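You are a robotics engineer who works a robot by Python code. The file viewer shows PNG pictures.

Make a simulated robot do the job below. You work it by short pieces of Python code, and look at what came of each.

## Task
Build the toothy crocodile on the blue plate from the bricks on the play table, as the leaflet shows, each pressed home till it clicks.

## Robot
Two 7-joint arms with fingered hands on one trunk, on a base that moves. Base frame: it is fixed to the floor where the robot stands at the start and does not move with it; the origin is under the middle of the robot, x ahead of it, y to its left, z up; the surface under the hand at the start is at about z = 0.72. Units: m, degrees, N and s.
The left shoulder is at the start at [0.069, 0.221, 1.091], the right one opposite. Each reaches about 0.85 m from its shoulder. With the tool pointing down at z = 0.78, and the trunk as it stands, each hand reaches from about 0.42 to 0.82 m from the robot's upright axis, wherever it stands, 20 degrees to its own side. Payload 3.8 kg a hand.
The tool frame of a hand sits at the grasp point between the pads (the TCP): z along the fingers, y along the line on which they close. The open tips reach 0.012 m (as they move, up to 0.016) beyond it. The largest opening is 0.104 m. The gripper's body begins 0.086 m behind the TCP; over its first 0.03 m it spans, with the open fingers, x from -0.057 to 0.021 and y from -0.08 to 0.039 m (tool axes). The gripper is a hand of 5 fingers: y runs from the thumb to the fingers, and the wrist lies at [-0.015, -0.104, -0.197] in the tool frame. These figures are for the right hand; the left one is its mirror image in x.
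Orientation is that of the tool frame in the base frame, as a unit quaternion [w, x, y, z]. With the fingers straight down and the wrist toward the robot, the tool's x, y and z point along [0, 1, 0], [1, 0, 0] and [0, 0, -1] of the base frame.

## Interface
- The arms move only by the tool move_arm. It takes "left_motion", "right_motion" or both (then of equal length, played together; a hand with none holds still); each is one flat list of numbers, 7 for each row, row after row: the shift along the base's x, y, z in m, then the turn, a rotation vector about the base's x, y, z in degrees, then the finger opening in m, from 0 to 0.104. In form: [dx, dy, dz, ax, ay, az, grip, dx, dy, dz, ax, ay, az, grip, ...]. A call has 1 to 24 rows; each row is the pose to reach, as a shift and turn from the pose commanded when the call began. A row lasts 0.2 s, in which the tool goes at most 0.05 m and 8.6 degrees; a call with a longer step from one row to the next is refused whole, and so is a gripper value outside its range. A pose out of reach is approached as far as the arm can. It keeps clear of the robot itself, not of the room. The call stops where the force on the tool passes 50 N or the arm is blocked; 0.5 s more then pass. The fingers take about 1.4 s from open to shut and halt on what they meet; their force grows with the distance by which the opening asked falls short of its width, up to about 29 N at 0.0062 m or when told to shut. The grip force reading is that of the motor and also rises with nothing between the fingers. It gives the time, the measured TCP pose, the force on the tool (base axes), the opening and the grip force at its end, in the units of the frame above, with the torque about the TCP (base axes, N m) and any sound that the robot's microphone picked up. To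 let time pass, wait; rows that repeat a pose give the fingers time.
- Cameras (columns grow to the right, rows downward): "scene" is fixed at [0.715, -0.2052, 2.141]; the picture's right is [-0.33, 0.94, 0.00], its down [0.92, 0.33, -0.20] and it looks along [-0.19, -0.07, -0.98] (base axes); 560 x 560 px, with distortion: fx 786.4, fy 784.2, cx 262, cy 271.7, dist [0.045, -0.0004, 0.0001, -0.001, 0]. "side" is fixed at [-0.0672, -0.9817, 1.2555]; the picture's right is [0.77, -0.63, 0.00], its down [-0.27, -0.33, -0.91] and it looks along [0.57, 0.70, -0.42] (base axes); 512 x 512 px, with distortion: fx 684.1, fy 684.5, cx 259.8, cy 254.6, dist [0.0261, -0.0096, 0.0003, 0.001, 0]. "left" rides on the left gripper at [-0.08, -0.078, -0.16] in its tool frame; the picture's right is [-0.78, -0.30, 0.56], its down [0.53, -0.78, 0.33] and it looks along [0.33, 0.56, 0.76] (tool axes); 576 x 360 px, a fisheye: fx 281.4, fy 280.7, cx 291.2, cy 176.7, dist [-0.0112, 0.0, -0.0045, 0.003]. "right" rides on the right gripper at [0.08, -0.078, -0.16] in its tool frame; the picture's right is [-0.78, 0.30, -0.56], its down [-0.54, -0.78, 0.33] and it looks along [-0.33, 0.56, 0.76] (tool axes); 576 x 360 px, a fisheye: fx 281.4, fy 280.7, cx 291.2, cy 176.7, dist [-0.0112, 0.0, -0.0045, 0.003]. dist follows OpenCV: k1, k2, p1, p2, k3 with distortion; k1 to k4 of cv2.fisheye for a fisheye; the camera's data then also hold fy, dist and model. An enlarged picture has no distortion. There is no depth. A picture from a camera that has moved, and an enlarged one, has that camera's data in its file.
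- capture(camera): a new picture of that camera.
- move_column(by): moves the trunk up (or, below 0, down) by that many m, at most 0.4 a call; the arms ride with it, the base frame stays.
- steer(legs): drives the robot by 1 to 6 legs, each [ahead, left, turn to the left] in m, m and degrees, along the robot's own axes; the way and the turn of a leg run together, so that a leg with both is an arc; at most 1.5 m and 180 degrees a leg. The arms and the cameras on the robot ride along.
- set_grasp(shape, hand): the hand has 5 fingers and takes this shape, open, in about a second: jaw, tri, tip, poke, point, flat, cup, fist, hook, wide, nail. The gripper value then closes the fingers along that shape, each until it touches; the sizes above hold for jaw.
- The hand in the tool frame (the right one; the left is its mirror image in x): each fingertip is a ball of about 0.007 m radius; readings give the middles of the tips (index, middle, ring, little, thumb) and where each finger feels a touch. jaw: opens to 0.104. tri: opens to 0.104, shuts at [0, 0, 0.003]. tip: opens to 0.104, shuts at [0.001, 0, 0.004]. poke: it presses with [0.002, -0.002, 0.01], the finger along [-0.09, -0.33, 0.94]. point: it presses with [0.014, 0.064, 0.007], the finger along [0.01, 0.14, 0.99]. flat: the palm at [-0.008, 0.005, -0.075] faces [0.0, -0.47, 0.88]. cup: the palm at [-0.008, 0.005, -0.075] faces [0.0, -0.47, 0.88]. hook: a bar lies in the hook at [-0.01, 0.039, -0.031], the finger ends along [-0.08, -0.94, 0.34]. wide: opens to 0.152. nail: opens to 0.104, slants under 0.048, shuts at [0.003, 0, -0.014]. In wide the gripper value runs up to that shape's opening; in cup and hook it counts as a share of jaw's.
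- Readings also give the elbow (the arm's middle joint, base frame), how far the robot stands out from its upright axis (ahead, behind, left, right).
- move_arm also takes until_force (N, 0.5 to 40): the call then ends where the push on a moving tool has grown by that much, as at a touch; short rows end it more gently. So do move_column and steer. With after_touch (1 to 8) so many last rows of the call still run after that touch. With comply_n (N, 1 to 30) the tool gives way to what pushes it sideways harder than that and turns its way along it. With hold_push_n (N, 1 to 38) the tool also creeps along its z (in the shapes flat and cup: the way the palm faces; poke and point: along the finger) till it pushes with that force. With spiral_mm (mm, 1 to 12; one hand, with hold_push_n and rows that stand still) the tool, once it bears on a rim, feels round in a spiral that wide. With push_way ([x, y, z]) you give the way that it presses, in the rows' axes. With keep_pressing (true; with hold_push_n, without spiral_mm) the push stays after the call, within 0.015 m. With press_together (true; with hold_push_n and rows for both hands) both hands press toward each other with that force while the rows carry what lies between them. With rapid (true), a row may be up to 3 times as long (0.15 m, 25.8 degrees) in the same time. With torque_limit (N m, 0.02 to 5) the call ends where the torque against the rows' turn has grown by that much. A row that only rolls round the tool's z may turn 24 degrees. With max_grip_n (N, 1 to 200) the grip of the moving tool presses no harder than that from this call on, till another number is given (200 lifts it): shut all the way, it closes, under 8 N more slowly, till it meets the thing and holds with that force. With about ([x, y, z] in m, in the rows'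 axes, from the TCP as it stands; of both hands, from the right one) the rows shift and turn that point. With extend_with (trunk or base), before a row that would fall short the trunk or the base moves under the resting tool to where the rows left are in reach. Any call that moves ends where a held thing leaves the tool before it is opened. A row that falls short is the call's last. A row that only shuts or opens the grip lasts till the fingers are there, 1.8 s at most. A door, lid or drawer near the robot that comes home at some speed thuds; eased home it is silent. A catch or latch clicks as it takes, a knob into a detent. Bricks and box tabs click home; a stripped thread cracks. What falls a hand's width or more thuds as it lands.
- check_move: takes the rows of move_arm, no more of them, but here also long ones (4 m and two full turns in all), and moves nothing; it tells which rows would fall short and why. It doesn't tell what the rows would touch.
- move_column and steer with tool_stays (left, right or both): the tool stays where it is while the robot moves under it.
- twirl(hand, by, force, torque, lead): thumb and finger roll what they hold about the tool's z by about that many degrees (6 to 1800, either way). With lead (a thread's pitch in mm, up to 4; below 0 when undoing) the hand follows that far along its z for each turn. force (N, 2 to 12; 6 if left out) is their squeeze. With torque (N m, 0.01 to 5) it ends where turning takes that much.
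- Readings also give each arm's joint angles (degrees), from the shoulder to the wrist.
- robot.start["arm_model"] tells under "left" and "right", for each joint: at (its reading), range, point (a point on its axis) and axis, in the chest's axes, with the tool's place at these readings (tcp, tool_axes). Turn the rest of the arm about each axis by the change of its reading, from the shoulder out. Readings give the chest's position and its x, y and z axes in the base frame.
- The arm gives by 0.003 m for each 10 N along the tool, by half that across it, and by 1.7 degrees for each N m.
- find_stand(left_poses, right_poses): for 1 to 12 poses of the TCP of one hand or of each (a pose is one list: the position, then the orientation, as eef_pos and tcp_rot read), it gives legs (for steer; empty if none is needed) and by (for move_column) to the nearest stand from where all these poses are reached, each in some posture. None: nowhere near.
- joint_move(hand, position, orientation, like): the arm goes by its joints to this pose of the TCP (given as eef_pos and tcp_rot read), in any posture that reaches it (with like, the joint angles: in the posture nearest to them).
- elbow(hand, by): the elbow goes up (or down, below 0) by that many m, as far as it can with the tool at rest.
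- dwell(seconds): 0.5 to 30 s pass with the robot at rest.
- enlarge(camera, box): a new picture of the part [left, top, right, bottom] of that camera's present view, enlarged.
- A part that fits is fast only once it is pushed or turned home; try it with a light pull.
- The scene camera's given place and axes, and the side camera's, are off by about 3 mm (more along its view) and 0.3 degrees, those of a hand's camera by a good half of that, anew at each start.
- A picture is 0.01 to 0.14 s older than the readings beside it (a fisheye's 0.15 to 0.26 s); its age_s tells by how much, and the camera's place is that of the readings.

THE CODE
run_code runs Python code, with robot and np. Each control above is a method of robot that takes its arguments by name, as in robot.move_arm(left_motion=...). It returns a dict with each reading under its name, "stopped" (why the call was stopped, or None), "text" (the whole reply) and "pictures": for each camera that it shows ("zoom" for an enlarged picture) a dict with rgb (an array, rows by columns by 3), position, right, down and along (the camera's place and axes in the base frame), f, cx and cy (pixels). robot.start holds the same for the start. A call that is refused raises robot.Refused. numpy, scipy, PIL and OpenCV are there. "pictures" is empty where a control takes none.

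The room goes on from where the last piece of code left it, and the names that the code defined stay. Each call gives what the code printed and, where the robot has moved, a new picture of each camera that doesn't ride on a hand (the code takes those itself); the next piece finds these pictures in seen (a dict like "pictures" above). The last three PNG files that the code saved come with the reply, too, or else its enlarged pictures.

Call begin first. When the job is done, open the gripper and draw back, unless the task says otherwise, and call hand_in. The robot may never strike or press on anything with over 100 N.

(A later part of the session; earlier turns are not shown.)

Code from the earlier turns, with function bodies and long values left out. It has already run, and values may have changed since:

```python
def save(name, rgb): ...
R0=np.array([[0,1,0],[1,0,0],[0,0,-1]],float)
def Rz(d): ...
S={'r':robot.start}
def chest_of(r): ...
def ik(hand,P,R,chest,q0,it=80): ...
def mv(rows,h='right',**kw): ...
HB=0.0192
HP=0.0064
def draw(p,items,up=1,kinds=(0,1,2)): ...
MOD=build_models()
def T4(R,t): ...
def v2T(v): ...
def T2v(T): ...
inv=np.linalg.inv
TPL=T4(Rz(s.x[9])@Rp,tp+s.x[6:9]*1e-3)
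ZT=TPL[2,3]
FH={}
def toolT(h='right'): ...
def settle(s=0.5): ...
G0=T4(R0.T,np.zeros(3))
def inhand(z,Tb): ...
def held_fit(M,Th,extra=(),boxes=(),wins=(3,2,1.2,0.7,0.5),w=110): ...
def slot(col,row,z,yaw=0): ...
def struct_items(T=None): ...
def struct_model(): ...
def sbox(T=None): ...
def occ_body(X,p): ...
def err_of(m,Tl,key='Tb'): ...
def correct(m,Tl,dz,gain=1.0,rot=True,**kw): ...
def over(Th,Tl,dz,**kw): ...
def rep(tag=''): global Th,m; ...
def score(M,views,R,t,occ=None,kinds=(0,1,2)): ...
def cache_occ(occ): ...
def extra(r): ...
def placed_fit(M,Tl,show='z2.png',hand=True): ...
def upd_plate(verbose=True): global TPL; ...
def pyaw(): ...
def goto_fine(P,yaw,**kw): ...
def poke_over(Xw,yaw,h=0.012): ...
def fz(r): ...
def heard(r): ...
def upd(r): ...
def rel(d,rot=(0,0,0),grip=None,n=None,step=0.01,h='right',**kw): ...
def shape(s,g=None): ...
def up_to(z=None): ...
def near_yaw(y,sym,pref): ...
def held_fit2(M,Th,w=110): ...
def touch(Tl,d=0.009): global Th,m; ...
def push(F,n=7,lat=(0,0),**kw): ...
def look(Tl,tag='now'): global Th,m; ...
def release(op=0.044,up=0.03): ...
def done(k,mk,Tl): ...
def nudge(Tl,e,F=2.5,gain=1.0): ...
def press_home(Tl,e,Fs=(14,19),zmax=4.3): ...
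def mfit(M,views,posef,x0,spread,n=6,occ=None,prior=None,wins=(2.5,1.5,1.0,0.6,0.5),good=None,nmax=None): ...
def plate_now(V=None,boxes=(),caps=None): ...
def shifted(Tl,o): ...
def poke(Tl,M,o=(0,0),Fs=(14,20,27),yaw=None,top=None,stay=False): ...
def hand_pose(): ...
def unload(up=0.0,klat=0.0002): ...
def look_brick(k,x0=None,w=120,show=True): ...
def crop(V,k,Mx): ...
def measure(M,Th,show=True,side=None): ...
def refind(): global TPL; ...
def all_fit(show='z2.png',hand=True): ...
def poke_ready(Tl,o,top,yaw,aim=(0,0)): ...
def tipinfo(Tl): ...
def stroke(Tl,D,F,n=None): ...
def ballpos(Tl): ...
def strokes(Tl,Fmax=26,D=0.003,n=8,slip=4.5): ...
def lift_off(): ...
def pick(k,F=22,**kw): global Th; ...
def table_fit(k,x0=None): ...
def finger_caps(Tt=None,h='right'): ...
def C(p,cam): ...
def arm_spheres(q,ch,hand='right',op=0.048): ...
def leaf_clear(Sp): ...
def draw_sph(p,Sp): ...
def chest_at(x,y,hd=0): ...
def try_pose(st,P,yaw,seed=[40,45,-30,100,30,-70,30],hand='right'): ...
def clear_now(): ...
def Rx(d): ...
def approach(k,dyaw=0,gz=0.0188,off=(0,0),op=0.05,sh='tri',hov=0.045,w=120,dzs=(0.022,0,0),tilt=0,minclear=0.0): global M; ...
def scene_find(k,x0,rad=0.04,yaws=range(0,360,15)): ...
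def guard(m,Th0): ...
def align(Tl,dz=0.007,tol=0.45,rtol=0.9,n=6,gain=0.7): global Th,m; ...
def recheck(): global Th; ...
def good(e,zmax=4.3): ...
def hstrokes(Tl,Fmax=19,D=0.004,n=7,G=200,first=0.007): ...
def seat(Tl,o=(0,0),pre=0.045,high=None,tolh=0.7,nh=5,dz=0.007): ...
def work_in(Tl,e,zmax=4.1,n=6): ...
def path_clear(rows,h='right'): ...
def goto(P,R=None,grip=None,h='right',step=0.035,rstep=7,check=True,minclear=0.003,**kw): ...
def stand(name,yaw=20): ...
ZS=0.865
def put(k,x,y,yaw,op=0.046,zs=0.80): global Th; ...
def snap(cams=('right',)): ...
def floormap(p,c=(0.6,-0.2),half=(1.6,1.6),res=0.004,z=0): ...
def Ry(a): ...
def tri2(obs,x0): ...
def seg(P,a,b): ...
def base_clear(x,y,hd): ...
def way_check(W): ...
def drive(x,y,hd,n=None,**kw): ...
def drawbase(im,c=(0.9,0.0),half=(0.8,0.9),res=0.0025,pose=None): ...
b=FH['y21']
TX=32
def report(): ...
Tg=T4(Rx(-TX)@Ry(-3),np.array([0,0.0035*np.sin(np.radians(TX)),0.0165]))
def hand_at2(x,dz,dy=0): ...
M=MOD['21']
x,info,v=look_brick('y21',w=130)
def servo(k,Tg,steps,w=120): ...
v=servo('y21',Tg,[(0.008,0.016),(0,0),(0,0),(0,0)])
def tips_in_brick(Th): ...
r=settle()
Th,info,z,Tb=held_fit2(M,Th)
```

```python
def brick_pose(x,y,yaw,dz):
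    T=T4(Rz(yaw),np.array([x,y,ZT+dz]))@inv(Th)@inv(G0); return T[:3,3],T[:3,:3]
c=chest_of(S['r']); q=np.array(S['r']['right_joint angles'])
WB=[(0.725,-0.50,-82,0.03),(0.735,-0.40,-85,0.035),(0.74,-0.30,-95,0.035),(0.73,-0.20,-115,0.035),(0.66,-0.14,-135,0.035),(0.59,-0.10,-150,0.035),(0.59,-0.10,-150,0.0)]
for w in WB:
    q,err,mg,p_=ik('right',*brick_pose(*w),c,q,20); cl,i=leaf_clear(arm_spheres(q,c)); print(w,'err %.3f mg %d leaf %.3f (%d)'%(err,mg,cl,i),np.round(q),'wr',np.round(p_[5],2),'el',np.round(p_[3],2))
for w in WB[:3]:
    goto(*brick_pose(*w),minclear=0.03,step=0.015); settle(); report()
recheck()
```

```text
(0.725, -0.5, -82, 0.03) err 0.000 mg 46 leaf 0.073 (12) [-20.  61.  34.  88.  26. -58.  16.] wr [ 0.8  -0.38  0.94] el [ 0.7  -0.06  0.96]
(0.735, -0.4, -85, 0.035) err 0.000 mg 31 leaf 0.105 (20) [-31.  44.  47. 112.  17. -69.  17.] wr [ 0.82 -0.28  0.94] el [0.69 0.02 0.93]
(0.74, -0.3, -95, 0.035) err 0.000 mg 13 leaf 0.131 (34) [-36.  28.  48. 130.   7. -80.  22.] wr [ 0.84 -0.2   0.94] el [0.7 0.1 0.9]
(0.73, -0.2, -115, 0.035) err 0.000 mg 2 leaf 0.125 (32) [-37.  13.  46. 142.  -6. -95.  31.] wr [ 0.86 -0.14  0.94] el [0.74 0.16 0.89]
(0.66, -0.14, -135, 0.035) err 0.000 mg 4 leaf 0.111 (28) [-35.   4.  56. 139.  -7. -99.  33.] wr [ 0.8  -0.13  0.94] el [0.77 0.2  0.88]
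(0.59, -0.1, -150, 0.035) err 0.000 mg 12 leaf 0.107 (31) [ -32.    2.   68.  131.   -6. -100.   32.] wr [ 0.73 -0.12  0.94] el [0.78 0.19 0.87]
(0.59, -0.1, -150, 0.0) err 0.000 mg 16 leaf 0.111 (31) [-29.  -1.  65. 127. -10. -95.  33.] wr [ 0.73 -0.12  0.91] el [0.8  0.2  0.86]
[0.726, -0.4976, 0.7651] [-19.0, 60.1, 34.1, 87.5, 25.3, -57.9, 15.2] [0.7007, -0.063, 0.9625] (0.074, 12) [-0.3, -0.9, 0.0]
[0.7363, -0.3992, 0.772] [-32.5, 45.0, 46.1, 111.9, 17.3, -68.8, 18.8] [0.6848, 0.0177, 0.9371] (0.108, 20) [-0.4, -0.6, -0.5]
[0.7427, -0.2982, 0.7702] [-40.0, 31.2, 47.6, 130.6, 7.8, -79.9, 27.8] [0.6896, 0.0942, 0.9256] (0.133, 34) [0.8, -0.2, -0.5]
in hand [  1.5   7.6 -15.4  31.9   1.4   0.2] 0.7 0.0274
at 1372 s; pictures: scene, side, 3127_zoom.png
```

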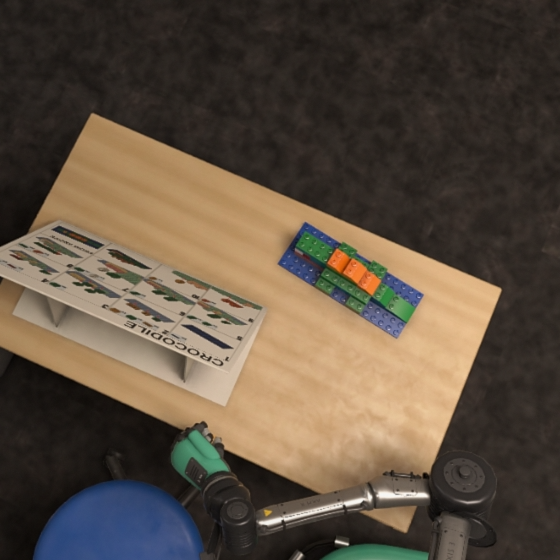

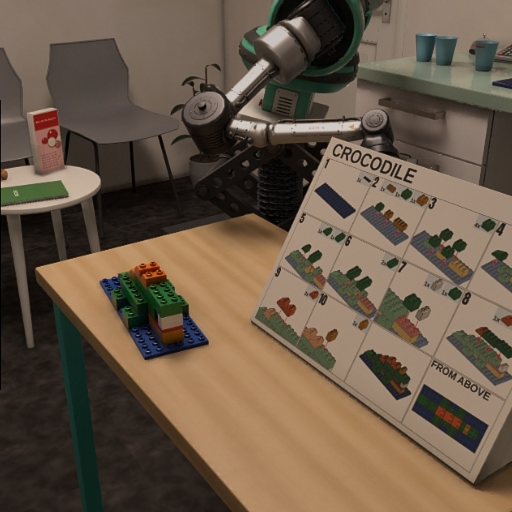

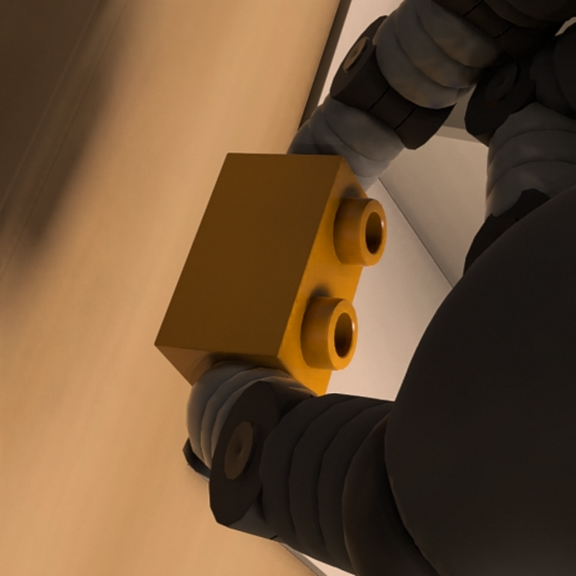

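```python
drive(1.04,0.39,-50); report(); recheck()
c=chest_of(S['r']); q=np.array(S['r']['right_joint angles'])
WB=[(0.66,-0.14,-115,0.035),(0.60,-0.10,-135,0.035),(0.57,-0.07,-155,0.035)]
for w in WB:
    q,err,mg,p_=ik('right',*brick_pose(*w),c,q,20); cl,i=leaf_clear(arm_spheres(q,c)); print(w,'err %.3f mg %d leaf %.3f (%d)'%(err,mg,cl,i),np.round(q),'wr',np.round(p_[5],2),'el',np.round(p_[3],2))
for w in WB:
    goto(*brick_pose(*w),minclear=0.03,step=0.015,rstep=5); settle(); report()
recheck()
```

```text
drive None [1.0381, 0.3924, -50.1] (np.float64(0.108), 'desk', {'legFL': 0.46, 'legBL': 0.12, 'desk': 0.11, 'side': 0.22, 'stool': 0.2})
[0.7214, -0.171, 0.77] [-40.0, 31.2, 47.6, 130.6, 7.8, -79.9, 27.8] [0.67, 0.2222, 0.9242] (0.137, 32) [0.3, -0.2, -0.1]
in hand [  1.5   7.7 -15.3  32.    1.3   0.4] 0.68 0.0274
(0.66, -0.14, -115, 0.035) err 0.000 mg 17 leaf 0.117 (28) [-34.  27.  51. 127.   3. -92.  31.] wr [ 0.79 -0.08  0.94] el [0.69 0.23 0.9 ]
(0.6, -0.1, -135, 0.035) err 0.000 mg 15 leaf 0.116 (31) [ -30.   23.   57.  121.   -1. -100.   35.] wr [ 0.74 -0.09  0.94] el [0.7  0.23 0.88]
(0.57, -0.07, -155, 0.035) err 0.000 mg 4 leaf 0.128 (68) [ -23.   23.   61.  113.   -7. -110.   39.] wr [ 0.71 -0.11  0.94] el [0.72 0.21 0.87]
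[0.6648, -0.1381, 0.773] [-36.7, 28.0, 51.4, 127.2, 4.6, -91.7, 33.8] [0.6803, 0.229, 0.9091] (0.118, 28) [-0.2, 0.4, -0.8]
[0.6015, -0.0997, 0.7691] [-34.9, 25.5, 56.6, 120.9, 2.2, -99.3, 39.5] [0.6874, 0.2353, 0.9015] (0.117, 31) [0.5, 0.0, 0.1]
[0.5707, -0.0692, 0.7742] [-30.1, 27.1, 60.2, 113.1, 0.4, -110.7, 46.0] [0.6921, 0.2147, 0.8942] (0.126, 68) [0.3, 0.2, 0.2]
in hand [  1.3   7.8 -14.9  32.4   1.4  -0. ] 0.68 0.0274
at 1381 s; pictures: scene, side, 3131_zoom.png, 3141_zoom.png
```

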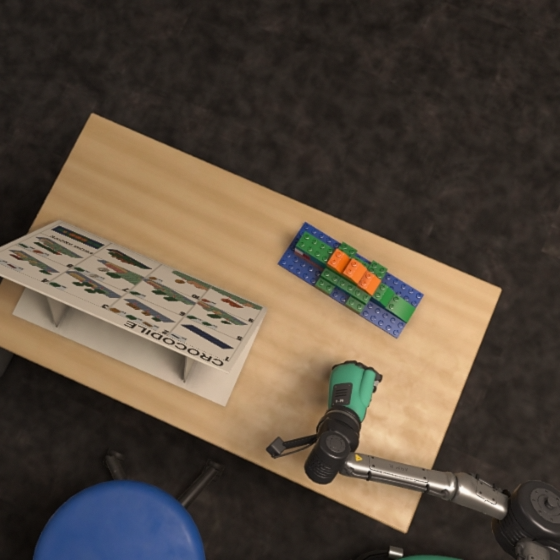

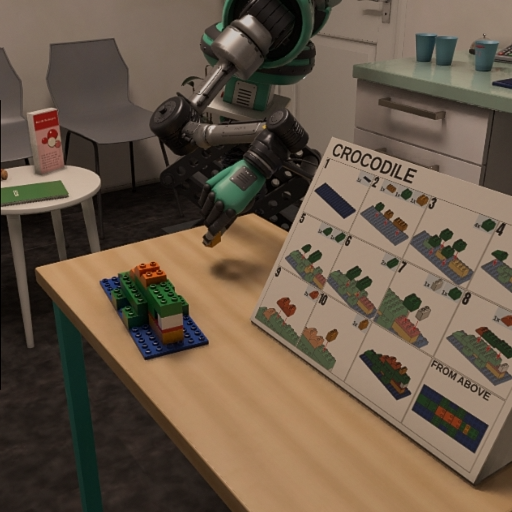

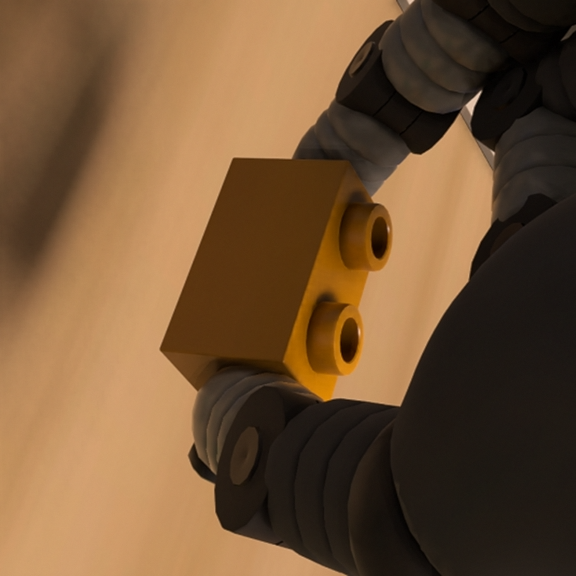

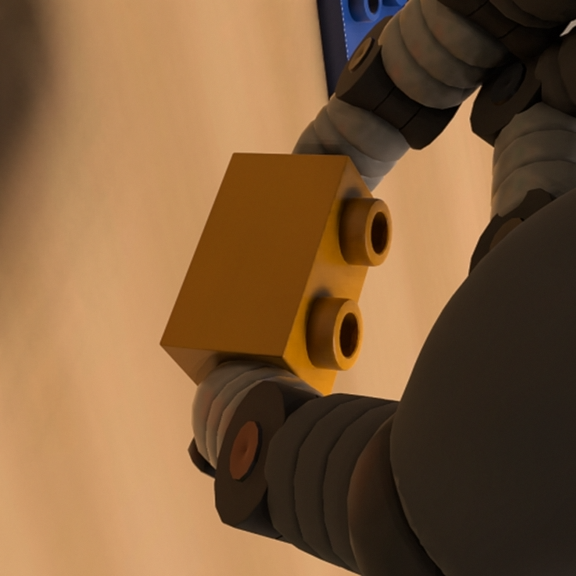

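```python
goto(*brick_pose(0.57,-0.07,-155,0.007),step=0.01); settle()
r=rel((0,0,-0.013),n=13,until_force=2.5); print(r['stopped']); settle()
unload(); mv([[0,0,0,0,0,0,0.046]]); settle(); rel((0.003,-0.006,0.03),step=0.006); settle()
table_fit('y21',[570,-70,-155]); report()
```

```text
stopped in row 11 (right hand): the force on the tool changed by as much as was asked; the commanded pose now lies on the row's line, as far along as the tool got
   unload [-0.6 -0.3  2. ] 0.02 [0.5722, -0.0713, 0.7347]
   unload [ 0.7 -1.   0.1] -0.05 [0.5728, -0.072, 0.7361]
table y21 [ 572.4  -70.  -156.4  720.5] {'n': 164, 'inl': 0.83, 'med': 0.065, 'score': 0.78}
[0.5763, -0.0763, 0.7669] [-29.4, 27.8, 58.5, 112.0, 0.1, -110.2, 46.9] [0.692, 0.2099, 0.8912] (0.125, 31) [0.4, -0.3, -0.3]
at 1392 s; pictures: scene, side, 3155_zoom.png, 3156_zoom.png
```

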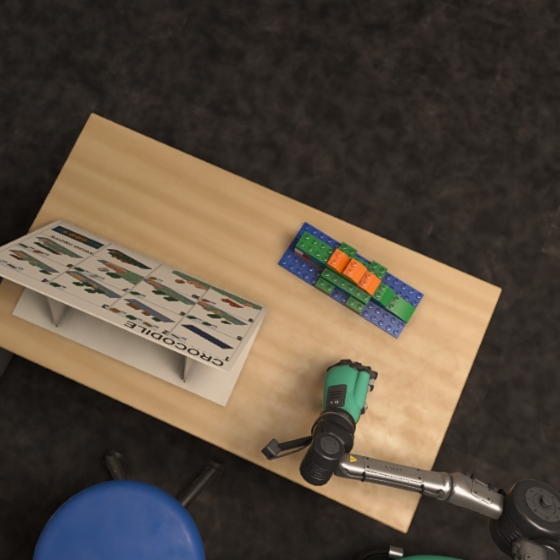

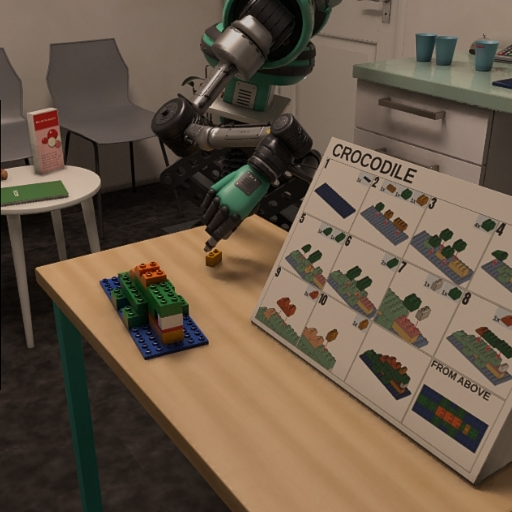

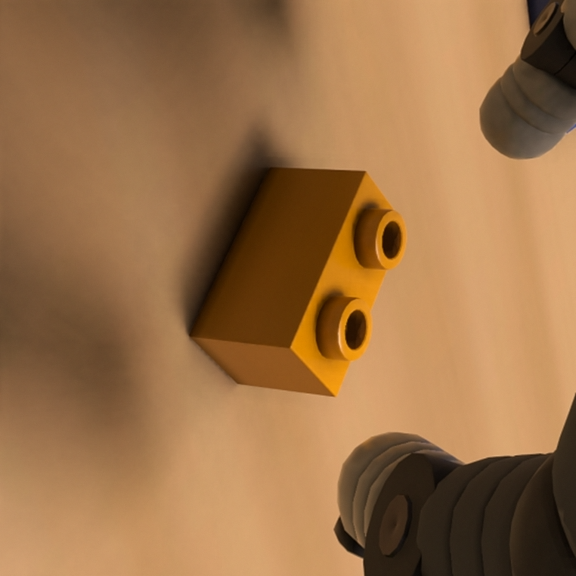

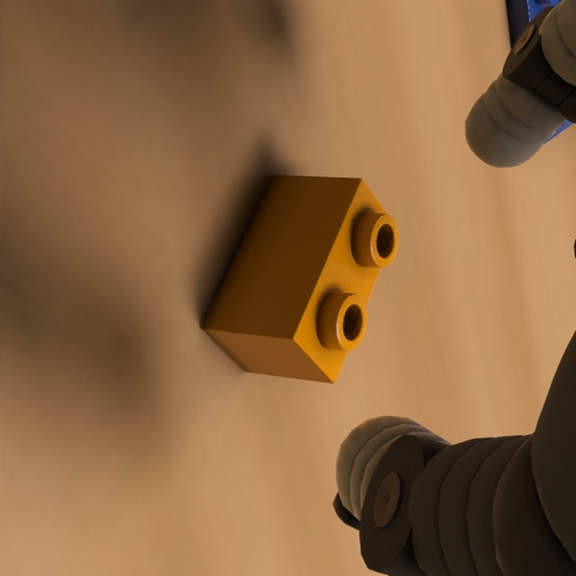

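```python
for P,R in (((0.62,-0.09,0.82),Rz(-125)@Rx(-15)@R0),((0.76,-0.15,0.88),Rz(-95)@Rx(-5)@R0),((0.95,-0.17,0.95),Rz(-60)@R0),((1.11,-0.14,1.0),Rz(-30)@R0)):
    goto(P,R,minclear=0.04); settle(); report()
print(S['r']['stands out'],S['r']['left_eef_pos'],S['r']['left_elbow'])
way_check([tuple(S['r']['robot x, y, heading']),(0.90,0.49,-25),(0.55,0.53,0),(-0.10,0.53,0),(-0.075,0.13,0)])
```

```text
[0.6195, -0.0902, 0.818] [-34.5, 14.6, 74.1, 131.8, 22.7, -90.9, 26.6] [0.7114, 0.2797, 0.8927] (0.133, 61) [0.1, -0.3, -0.8]
[0.7579, -0.1535, 0.8793] [-28.0, 27.1, 73.2, 137.2, 43.9, -94.2, 18.4] [0.6931, 0.2122, 0.8918] (0.114, 32) [0.5, 0.0, -0.4]
[0.9525, -0.1665, 0.9531] [-15.4, 54.6, 58.8, 136.0, 67.4, -95.1, 21.5] [0.6869, 0.0773, 0.9463] (0.258, 10) [-0.5, -0.3, 0.3]
[1.114, -0.139, 0.998] [-5.6, 92.3, 37.8, 126.8, 91.6, -69.3, 20.2] [0.7066, -0.0137, 1.1066] (0.216, 6) [0.0, 0.2, 0.2]
[0.629, 0.375, 0.435, 0.58] [1.3945, -0.0525, 1.1835] [1.5121, 0.3997, 1.1965]
(1.0381, 0.3924, -50.1) (0.9, 0.49, -25) (np.float64(0.108), 'desk') 0.216
(0.9, 0.49, -25) (0.55, 0.53, 0) (np.float64(0.121), 'side') 0.229
(0.55, 0.53, 0) (-0.1, 0.53, 0) (np.float64(0.121), 'side') 0.25
(-0.1, 0.53, 0) (-0.075, 0.13, 0) (np.float64(0.166), 'legFL') 0.226
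at 1400 s; pictures: scene, side
```

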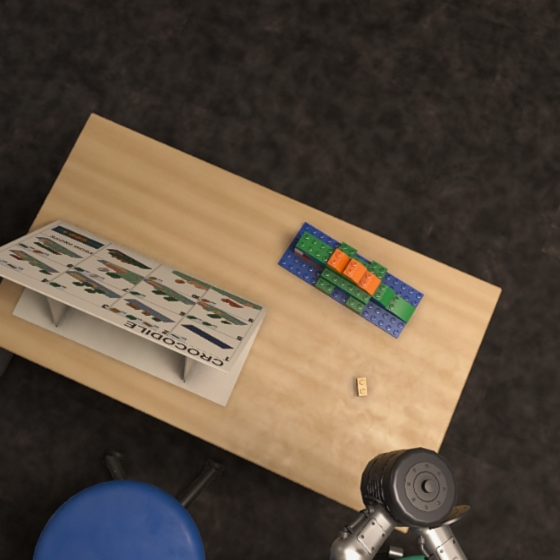

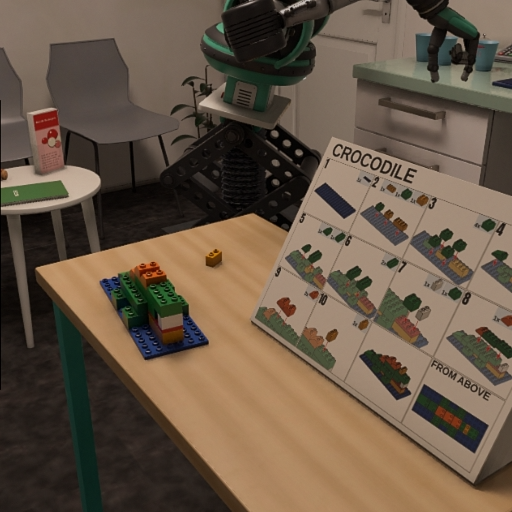

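```python
drive(0.90,0.49,-25); drive(0.55,0.53,0); drive(-0.10,0.53,0); drive(-0.09,0.11,0)
rx,ry,hd=S['r']['robot x, y, heading']
goto((rx+0.48,ry+0.24,1.05),0,h='left'); settle(); print(S['r']['left_eef_pos'],S['r']['left_joint angles'])
FH['y21'][2]=(FH['y21'][2]+180+180)%360-180; print(FH['y21'])
try_pose((rx,ry,hd),(0.572,-0.07,0.736),FH['y21'][2])
Tl=slot(12,2.5,3*HB+HP,0); Pw=(TPL@Tl)[:3,3]; try_pose((rx,ry,hd),Pw+[0,0,0.017],pyaw(),seed=S['r']['right_joint angles']); report()
```

```text
drive None [0.8963, 0.4949, -24.6] (np.float64(0.148), 'legBL', {'legFL': 0.38, 'legBL': 0.15, 'desk': 0.3, 'side': 0.18, 'stool': 0.3})
drive None [0.5494, 0.5266, -0.2] (np.float64(0.124), 'side', {'legFL': 0.19, 'legBL': 0.16, 'desk': 0.68, 'side': 0.12, 'stool': 0.49})
drive None [-0.1105, 0.5251, 0.4] (np.float64(0.302), 'legFL', {'legFL': 0.3, 'legBL': 0.66, 'desk': 1.33, 'side': 0.52, 'stool': 0.89})
drive None [-0.0862, 0.1203, -0.2] (np.float64(0.176), 'legFL', {'legFL': 0.18, 'legBL': 0.57, 'desk': 1.28, 'side': 0.77, 'stool': 0.68})
[0.3932, 0.3588, 1.0495] [126.1, 72.0, -84.6, 122.8, 82.3, -85.9, 50.8]
[572.38464257 -70.00321385  23.59348016]
(-0.0862, 0.1203, -0.2) (0.572, -0.07, 0.736) 23.593480161051957 err 0.0000 margin 56 leaf 0.118 (20) [ 56.  34. -43.  77.  49. -58.   2.] elbow [ 0.18 -0.25  0.92]
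(-0.0862, 0.1203, -0.2) [ 0.37494375 -0.21787348  0.80709729] -13.14838689205315 err 0.0000 margin 14 leaf 0.106 (51) [ -9.  83.   7. 130.  43. -63.  61.] elbow [-0.   -0.39  1.05]
[0.3665, -0.1641, 0.9986] [-5.2, 92.3, 38.2, 126.8, 92.0, -69.8, 20.2] [0.0138, -0.3924, 1.1036] (0.229, 34) [-0.5, 0.2, -0.2]
at 1418 s; pictures: scene, side
```

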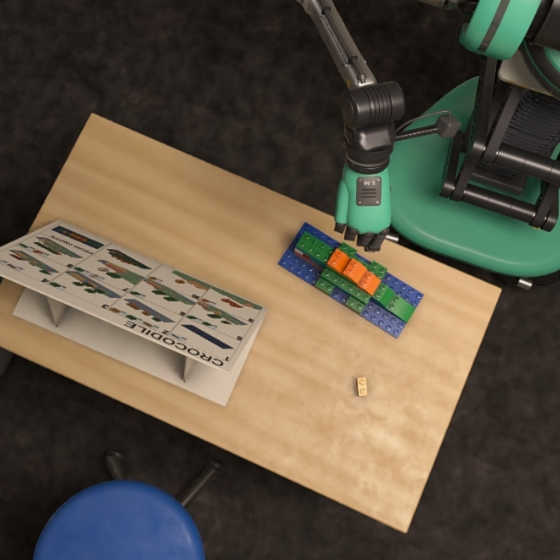

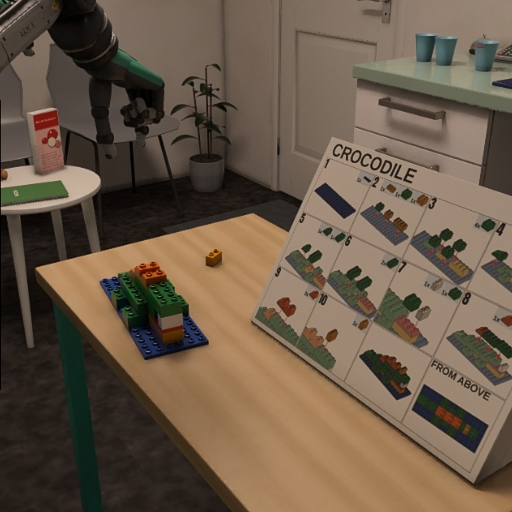

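```python
drive(-0.118,0.12,0)
goto((0.45,-0.10,0.92),22); goto((0.55,-0.075,ZS),23); settle(); upd_plate()
pick('y21',sh='tip',dyaw=0,gz=0.0172,off=(0,0),op=0.046,F=12); print(tips_in_brick(Th))
```

```text
drive None [-0.122, 0.1219, 0.1] (np.float64(0.212), 'legFL', {'legFL': 0.21, 'legBL': 0.61, 'desk': 1.32, 'side': 0.8, 'stool': 0.71})
plate [ 391.32 -147.8   -13.14] [ 0.   -0.04  0.  ] {'n': 8423, 'inl': 0.71, 'med': 0.158, 'score': 0.46}
clearance now (0.149, 26) at grip 0.102 26 err 0.0761 [-66. 147.  46.  66. 112. -21.   6.]
pick [ -2.3   1.9 -28.3   0.2   0.1  -0.3] 0.98 0.86
pick [  2.    1.  -36.2   0.3   0.   -0.5] 0.98 0.87
pick [  2.6   1.1 -34.4   0.3   0.1  -0.4] 0.99 0.87
at [  3.1   1.1 -49.8   0.3   0.   -0.5] (0.133, 20)
grip 0.0 12.1 [0.3, 0.4, -0.3] None
held [  2.9  -1.2 -50.4   3.4   1.   -0.1] {'n': 46, 'inl': 0.76, 'med': 0.113, 'score': 0.22}
[[-1.   7.8 45.2]
 [-9.8  3.2 47.4]]
at 1436 s; pictures: scene, side, z1.png
```

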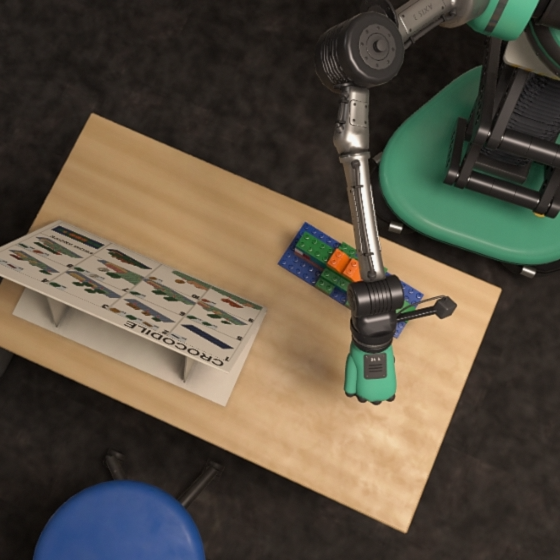

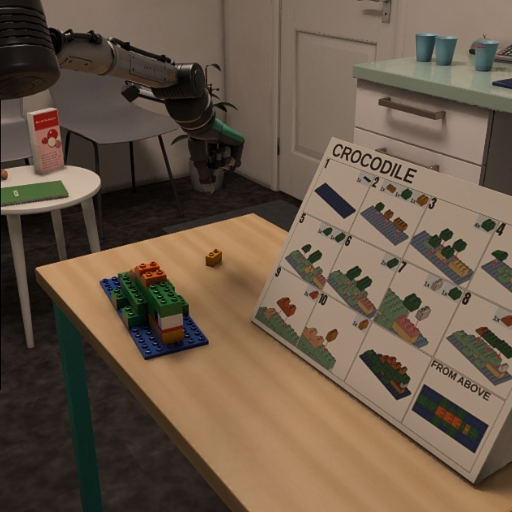

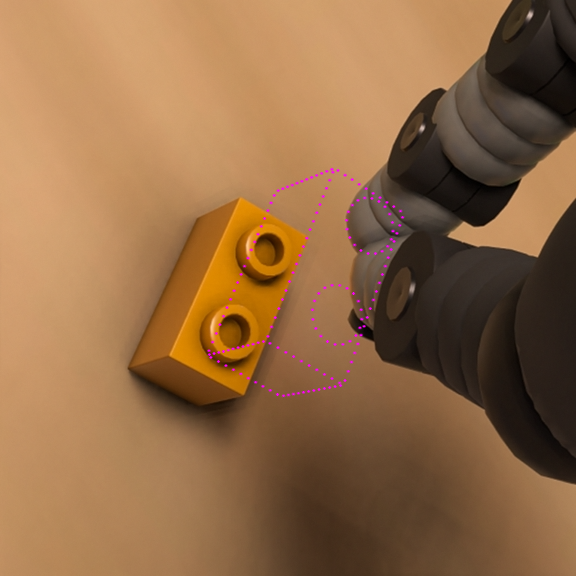

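```python
report(); mv([[0,0,0,0,0,0,0.046]]); 
r=upd(robot.elbow(hand='right',by=-0.2)); settle(); report()
c=chest_of(S['r']); q,err,mg,p_=ik('right',np.array([0.572,-0.07,0.736]),Rz(23.6)@R0,c,S['r']['right_joint angles'],15); print(np.round(q),err,mg,np.round(p_[3],2))
```

```text
[0.5704, -0.0697, 0.8651] [-57.5, 143.9, 53.3, 74.2, 106.8, -35.2, 9.7] [0.1891, -0.2553, 1.1522] (0.154, 26) [-0.5, -0.2, 1.0]
[0.5704, -0.0689, 0.8661] [-65.1, 139.6, 68.2, 74.8, 95.0, -42.7, 12.0] [0.1876, -0.2692, 1.1173] (0.152, 26) [-0.7, 0.0, -0.4]
[-66. 147.  48.  67. 108. -22.   9.] 0.07043942853566959 0.0 [ 0.21 -0.24  1.11]
at 1439 s; pictures: scene, side
```

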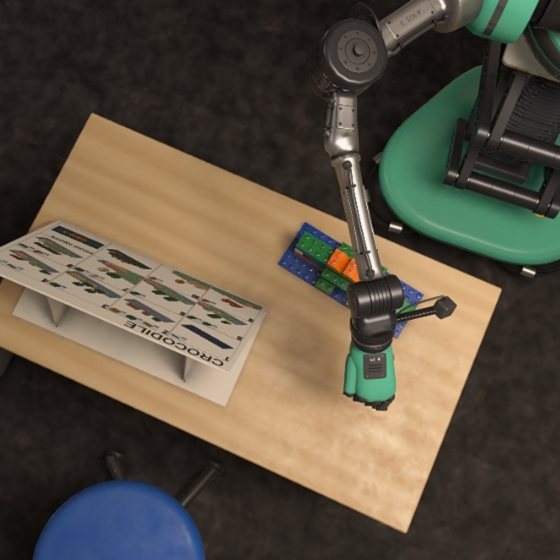

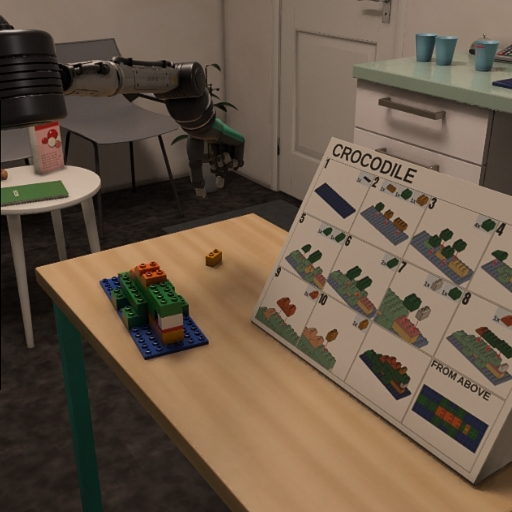

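```python
goto((0.45,-0.11,0.90),22); goto((0.33,-0.20,0.90),22); settle(); report()
r=upd(robot.elbow(hand='right',by=-0.15)); settle(); report()
```

```text
[0.3284, -0.2006, 0.8998] [-30.0, 79.5, 48.3, 128.2, 81.1, -62.2, 10.0] [-0.0571, -0.3931, 1.0449] (0.201, 51) [0.1, 0.1, 0.4]
[0.3299, -0.1998, 0.8994] [13.9, 50.6, 19.7, 128.3, 64.8, -90.7, 1.3] [-0.0189, -0.3359, 0.9052] (0.201, 51) [0.2, -0.6, -0.4]
at 1445 s; pictures: scene, side
```

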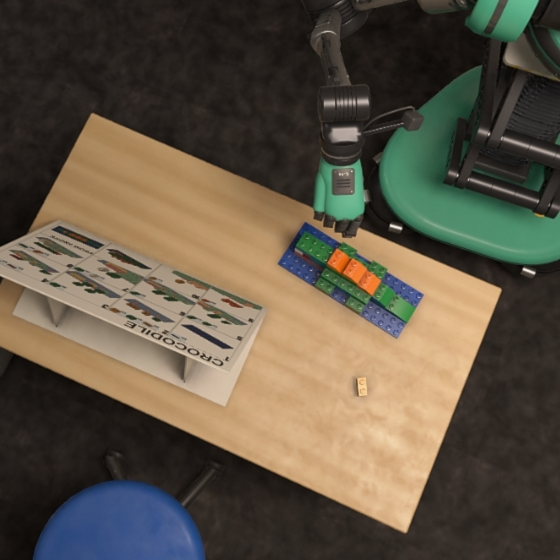

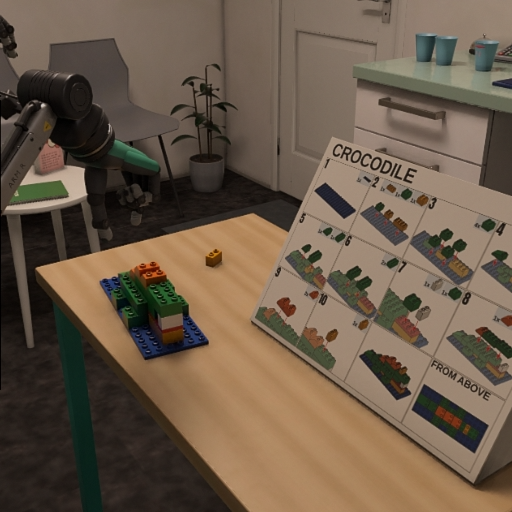

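```python
goto((0.55,-0.075,0.88),23); settle(); report()
v=approach('y21',sh='tip',dyaw=0,gz=0.0172,off=(0,0),op=0.046); report(); print(tips_in_brick(v2T(v)))
if abs(v[2]+17.2)<2 and abs(v[1])<1.5:
    mv([[0,0,0,0,0,0,0.036]]); mv([[0,0,0,0,0,0,0.0]],max_grip_n=7); settle(); mv([[0,0,0,0,0,0,0.0]]*2,max_grip_n=12); r=settle(); print(r['right_opening'],r['right_grasp_force'])
    Th=v2T(v); rel((0,0,0.03),step=0.008); settle()
    Th,info,z,Tb=held_fit2(M,Th); print('held',np.round(T2v(Th),1),info); save('z1.png',draw(z,[(M,Tb[:3,:3],Tb[:3,3])])); print(tips_in_brick(Th))
```

```text
[0.5515, -0.0792, 0.8773] [64.5, 27.7, -27.4, 80.5, 45.0, -81.1, -1.1] [0.1751, -0.227, 0.9377] (0.147, 37) [0.0, -0.3, -0.3]
clearance now (0.155, 37) at grip 0.118 20 err 0.0 [ 58.  22. -31.  65.  42. -62.  -8.]
pick [ -2.4   1.8 -25.6  -0.1   0.2  -0.5] 0.98 0.87
pick [  1.4  -0.1 -21.   -0.1   0.2  -0.2] 0.98 0.87
pick [ 1.2 -0.5 -0.2 -0.2 -0.3  0.3] 0.96 0.86
at [ -0.7   0.9 -16.4   0.4   0.2  -0.2] (0.121, 20)
[0.5714, -0.0689, 0.7359] [57.1, 22.5, -30.4, 66.4, 40.9, -62.5, -7.6] [0.1613, -0.1971, 0.9013] (0.121, 20) [-0.1, 0.4, 1.4]
[[ 30.3  -0.9  12.6]
 [-30.4  -1.   13.9]]
0.0249 12.0
held [  1.6  -0.1 -18.    1.    0.4   0.4] {'n': 130, 'inl': 0.93, 'med': 0.053, 'score': 0.85}
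[[ 18.    0.8  14. ]
 [-21.8   0.3  14.3]]
at 1462 s; pictures: scene, side, z1.png
```

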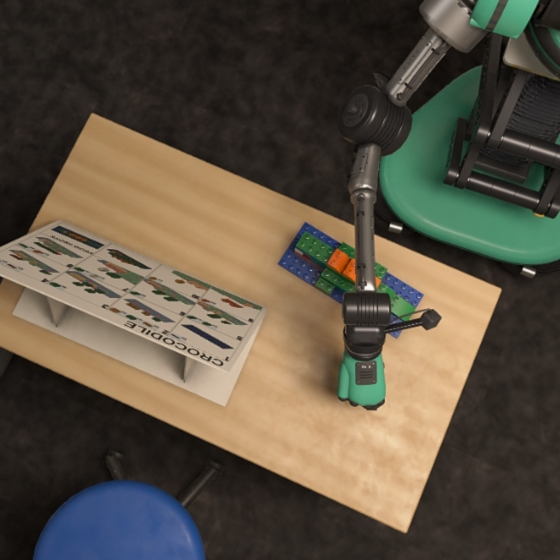

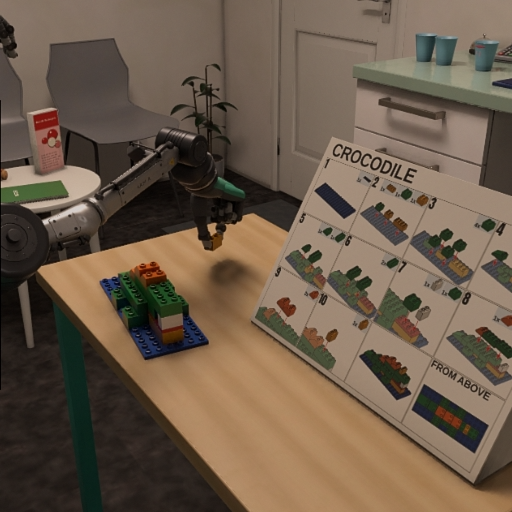

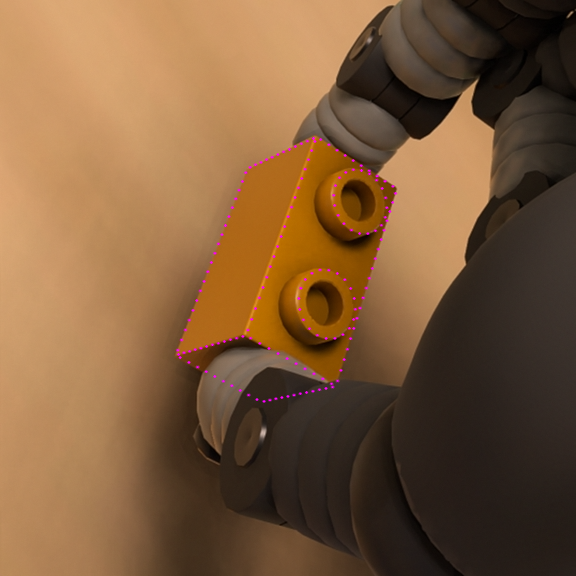

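```python
Tl=slot(12,2.5,3*HB+HP,0)
okk=seat(Tl); print(okk); report()
```

```text
in hand [  0.8   0.1 -17.7   1.4   0.5   1.4] 0.86 0.0258
al [-1.83  1.69 13.92 -1.6   0.11 -0.49] [-1.7  1.6 13.6] (0.53, 0.62, 0.87, 0.56) [  0.2   0.6 -16.1  -0.2   0.5   1.5]
al [ 1.08  0.19  7.61 -0.14 -1.13 -3.02] [0.9 0.3 7.8] (0.53, 0.61, 0.88, 0.61) [  0.5   0.9 -16.6  -0.2  -0.4  -1.6]
al [ 0.11 -0.57  7.19 -0.33 -0.44  0.3 ] [-0.1 -0.5  7.3] (0.53, 0.63, 0.88, 0.54) [  0.6   0.4 -16.6  -0.5  -0.4  -0.3]
al [-1.41 -0.21  6.94  0.06  0.3   1.03] [-1.5 -0.1  7.1] (0.53, 0.62, 0.88, 0.59) [  0.4   0.1 -16.4  -0.5   0.    0.4]
al [-0.13  0.03  6.54 -0.44  0.03  0.56] [-0.2  0.1  6.6] (0.53, 0.62, 0.88, 0.61) [  0.5   0.1 -16.5  -0.6   0.    0.5]
True
[0.3743, -0.2186, 0.8129] [13.7, 50.6, 1.8, 124.2, 34.1, -83.8, 36.8] [-0.0181, -0.3265, 0.895] (0.118, 51) [-0.3, -0.3, 0.3]
at 1473 s; pictures: scene, side, z1.png
```

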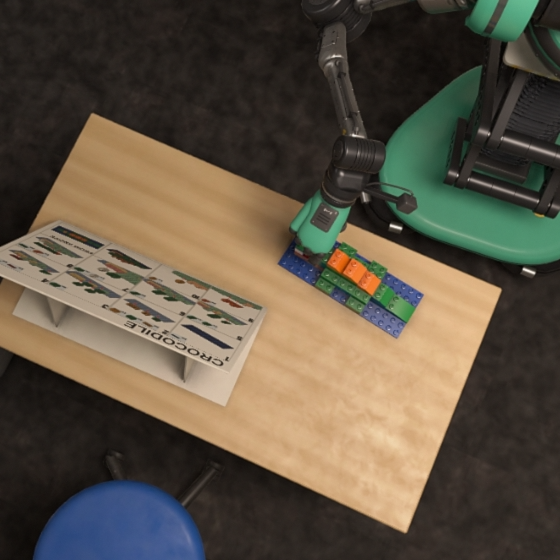

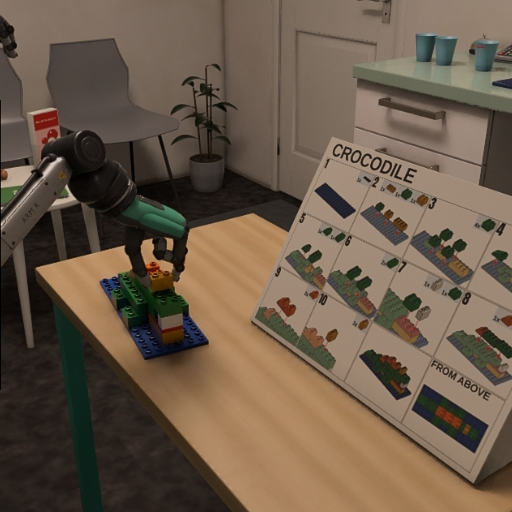

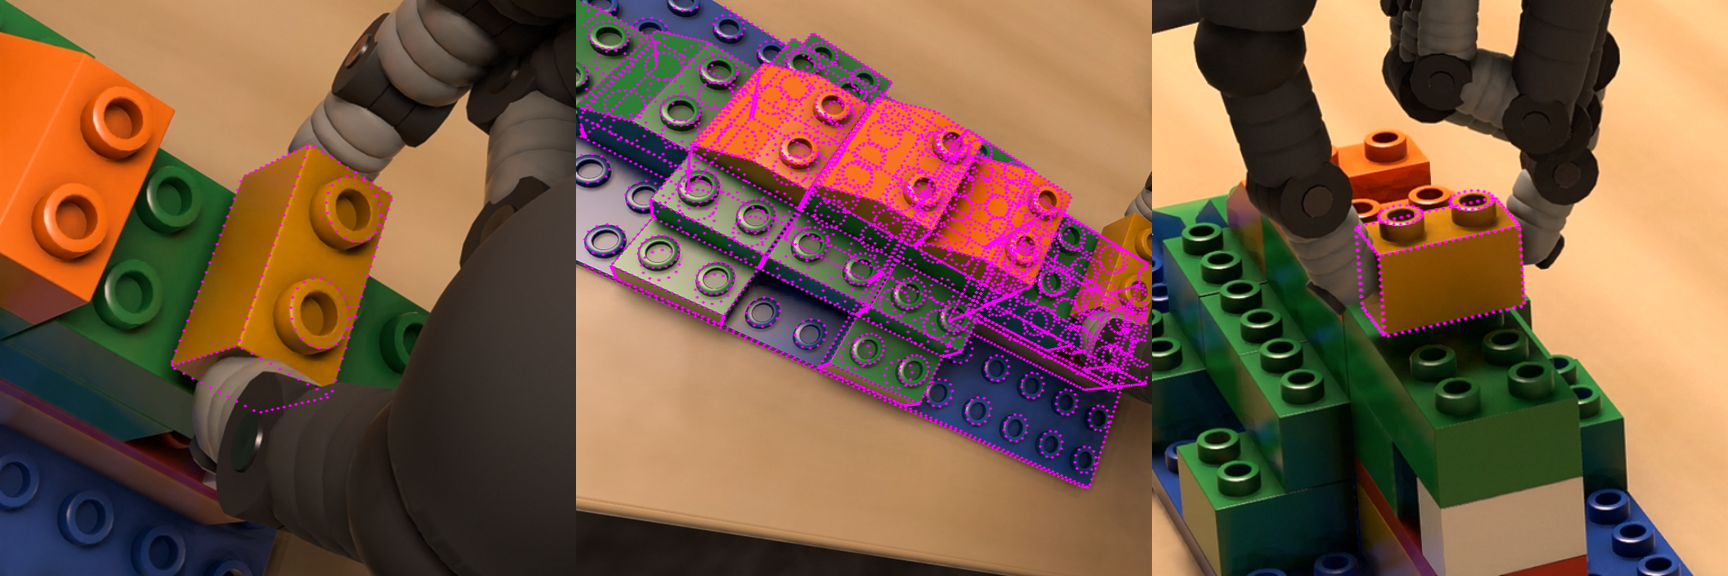

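```python
e=touch(Tl); ok=work_in(Tl,e); print(ok, S.get('click'))
```

```text
touch [-0.08 -0.07  2.96 -2.47 -0.05  0.53] (0.53, 0.62, 0.89, 0.59) [0.1, -0.5, 1.1]
True 19
at 1476 s; pictures: scene, side, z1.png
```

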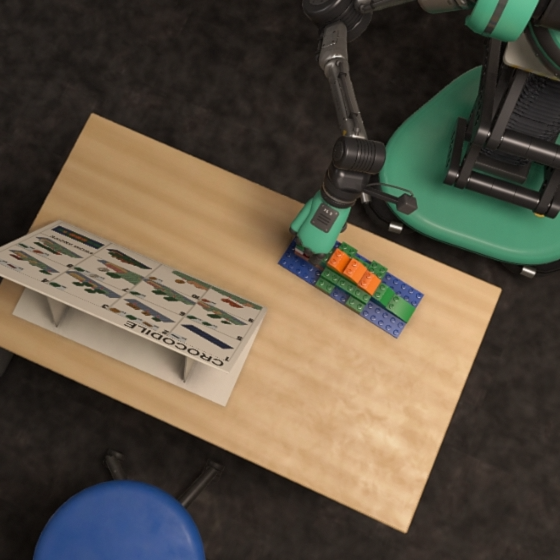

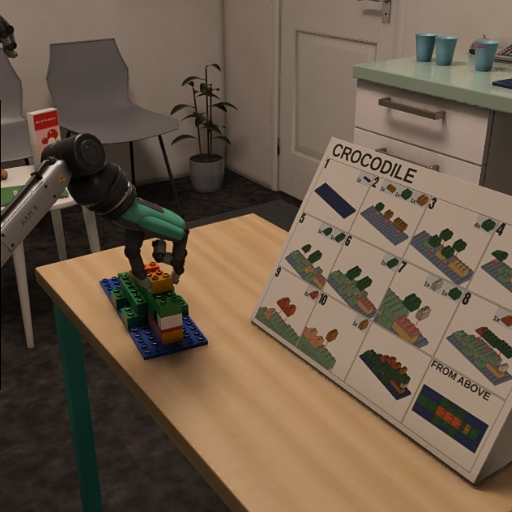

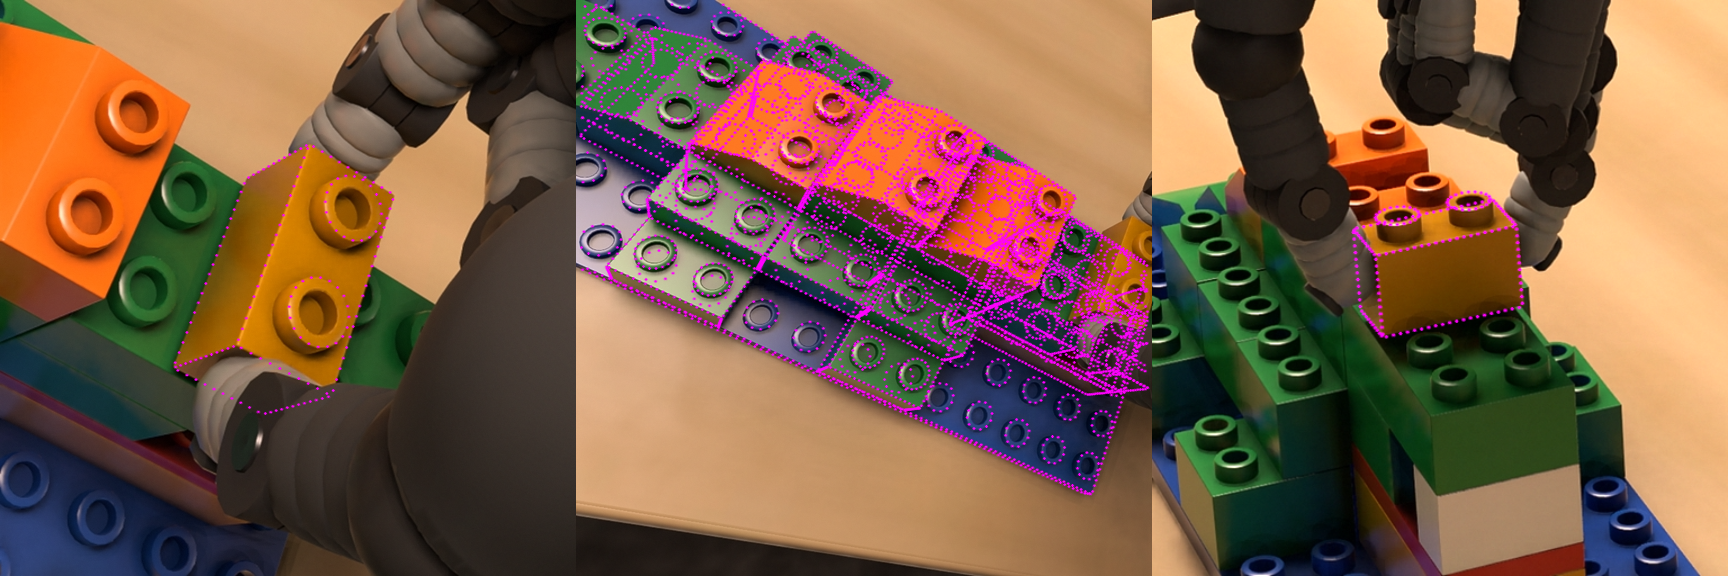

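```python
c=hstrokes(Tl,Fmax=16,G=20,first=0.006,D=0.003); print(c)
if c:
    release(op=0.044); goto((0.30,-0.36,0.92),0); settle(); refind(); done('y21','21',Tl); all_fit()
```

```text
stroke [-1.2, -1.4, 7.3] [0.01, -0.02, 0.12]
now [11.1  -2.04 -1.2  -3.1   2.05  8.62] (0.11, 0.13, 0.71, 0.28) [  0.5   1.6 -17.1  -3.1   2.2   7.9]
HEARD click
stroke [0.6, 0.4, 10.2] [0.03, 0.0, 0.25]
now [-0.18 -0.1   0.17 -0.5  -0.44 -9.48] (0.19, 0.61, 0.86, 0.31) [  0.1   2.5 -14.8  -0.8  -0.1  -4. ]
True
   unload [0.6 0.4 9.3] 0.18 [0.3754, -0.217, 0.8064]
   unload [ 1.8 -0.3  5. ] 0.1 [0.3734, -0.2178, 0.8061]
   unload [-0.8  0.6  1.2] 0.06 [0.3735, -0.2178, 0.8064]
rect 0.38540198620472066 -0.1446796245391537 255.84811401367188 95.84500122070312 -8.325650215148926
plate [ 385.05 -144.32   -8.33] [-0.35  0.36 -0.  ] {'n': 9230, 'inl': 0.73, 'med': 0.148, 'score': 0.59}
plate [ 385.05 -144.32   -8.33] [ 0.  0. -0.] {'n': 9218, 'inl': 0.73, 'med': 0.148, 'score': 0.59}
placed y21 [ 0.09 -0.05  0.2   0.21 -0.17 -0.85] {'n': 285, 'inl': 0.77, 'med': 0.082, 'score': 0.71}
y24 [-0.12 -0.37  0.26  0.12  0.27  0.13] {'n': 499, 'inl': 0.95, 'med': 0.058, 'score': 0.77}
g22d [ 0.13  0.19 -0.29 -1.47 -2.82  0.46] {'n': 168, 'inl': 0.74, 'med': 0.077, 'score': 0.53}
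y22 [ 0.22 -0.06  1.71 -1.25  0.06 -0.33] {'n': 57, 'inl': 0.72, 'med': 0.155, 'score': 0.64}
g22e [ 0.15 -0.29  0.7  -0.16 -0.06 -0.31] {'n': 359, 'inl': 0.91, 'med': 0.063, 'score': 0.79}
g22f [ 0.6  -0.34 -5.31 -0.89 -4.1   0.2 ] {'n': 289, 'inl': 0.94, 'med': 0.054, 'score': 0.82}
g22c [-0.09  0.17  0.07  0.12 -0.55 -0.07] {'n': 623, 'inl': 0.88, 'med': 0.094, 'score': 0.67}
g22a [ 0.53  0.03  0.12 -0.15 -0.62  0.22] {'n': 468, 'inl': 0.8, 'med': 0.108, 'score': 0.67}
gs23 [-0.01  0.37 -0.07  0.2   0.17 -0.01] {'n': 463, 'inl': 0.85, 'med': 0.045, 'score': 0.68}
red [-0.02 -0.06  0.37  0.5  -0.1   0.08] {'n': 495, 'inl': 0.93, 'med': 0.075, 'score': 0.8}
gs22 [ 0.22  0.57  0.35  1.58 -0.17 -0.12] {'n': 403, 'inl': 0.84, 'med': 0.083, 'score': 0.7}
g24d [ 0.18 -0.02 -0.01 -0.05 -0.47  0.25] {'n': 838, 'inl': 0.89, 'med': 0.079, 'score': 0.68}
g24a [ 0.19 -0.    0.05 -0.02 -0.17  0.07] {'n': 793, 'inl': 0.81, 'med': 0.076, 'score': 0.67}
g24c [-0.04 -0.07 -0.01  0.02  0.49  0.09] {'n': 824, 'inl': 0.84, 'med': 0.084, 'score': 0.71}
w21 [-0.19 -0.51  0.43  0.23  0.27  0.4 ] {'n': 265, 'inl': 0.94, 'med': 0.052, 'score': 0.81}
g22b [-0.14 -0.43  0.68 -0.11  0.25 -0.34] {'n': 324, 'inl': 0.94, 'med': 0.043, 'score': 0.56}
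g24e [-0.01  0.28  0.25 -0.16  0.44 -0.09] {'n': 626, 'inl': 0.89, 'med': 0.05, 'score': 0.81}
g24b [ 0.04 -0.21  0.26  0.2  -0.09 -0.02] {'n': 1156, 'inl': 0.84, 'med': 0.111, 'score': 0.66}
osC [ 0.08  0.16  0.15 -0.43  0.05  0.12] {'n': 556, 'inl': 0.96, 'med': 0.079, 'score': 0.8}
osB [ 0.18  0.48  0.3   0.44 -0.06 -0.45] {'n': 700, 'inl': 0.74, 'med': 0.079, 'score': 0.7}
osA [ 0.16  0.24  0.24  0.13 -0.01 -0.24] {'n': 689, 'inl': 0.93, 'med': 0.076, 'score': 0.79}
y21 [ 0.04 -0.02  0.26  0.29 -0.08 -0.87] {'n': 640, 'inl': 0.81, 'med': 0.083, 'score': 0.71}
at 1490 s; pictures: scene, side, z1.png, z2.png
```

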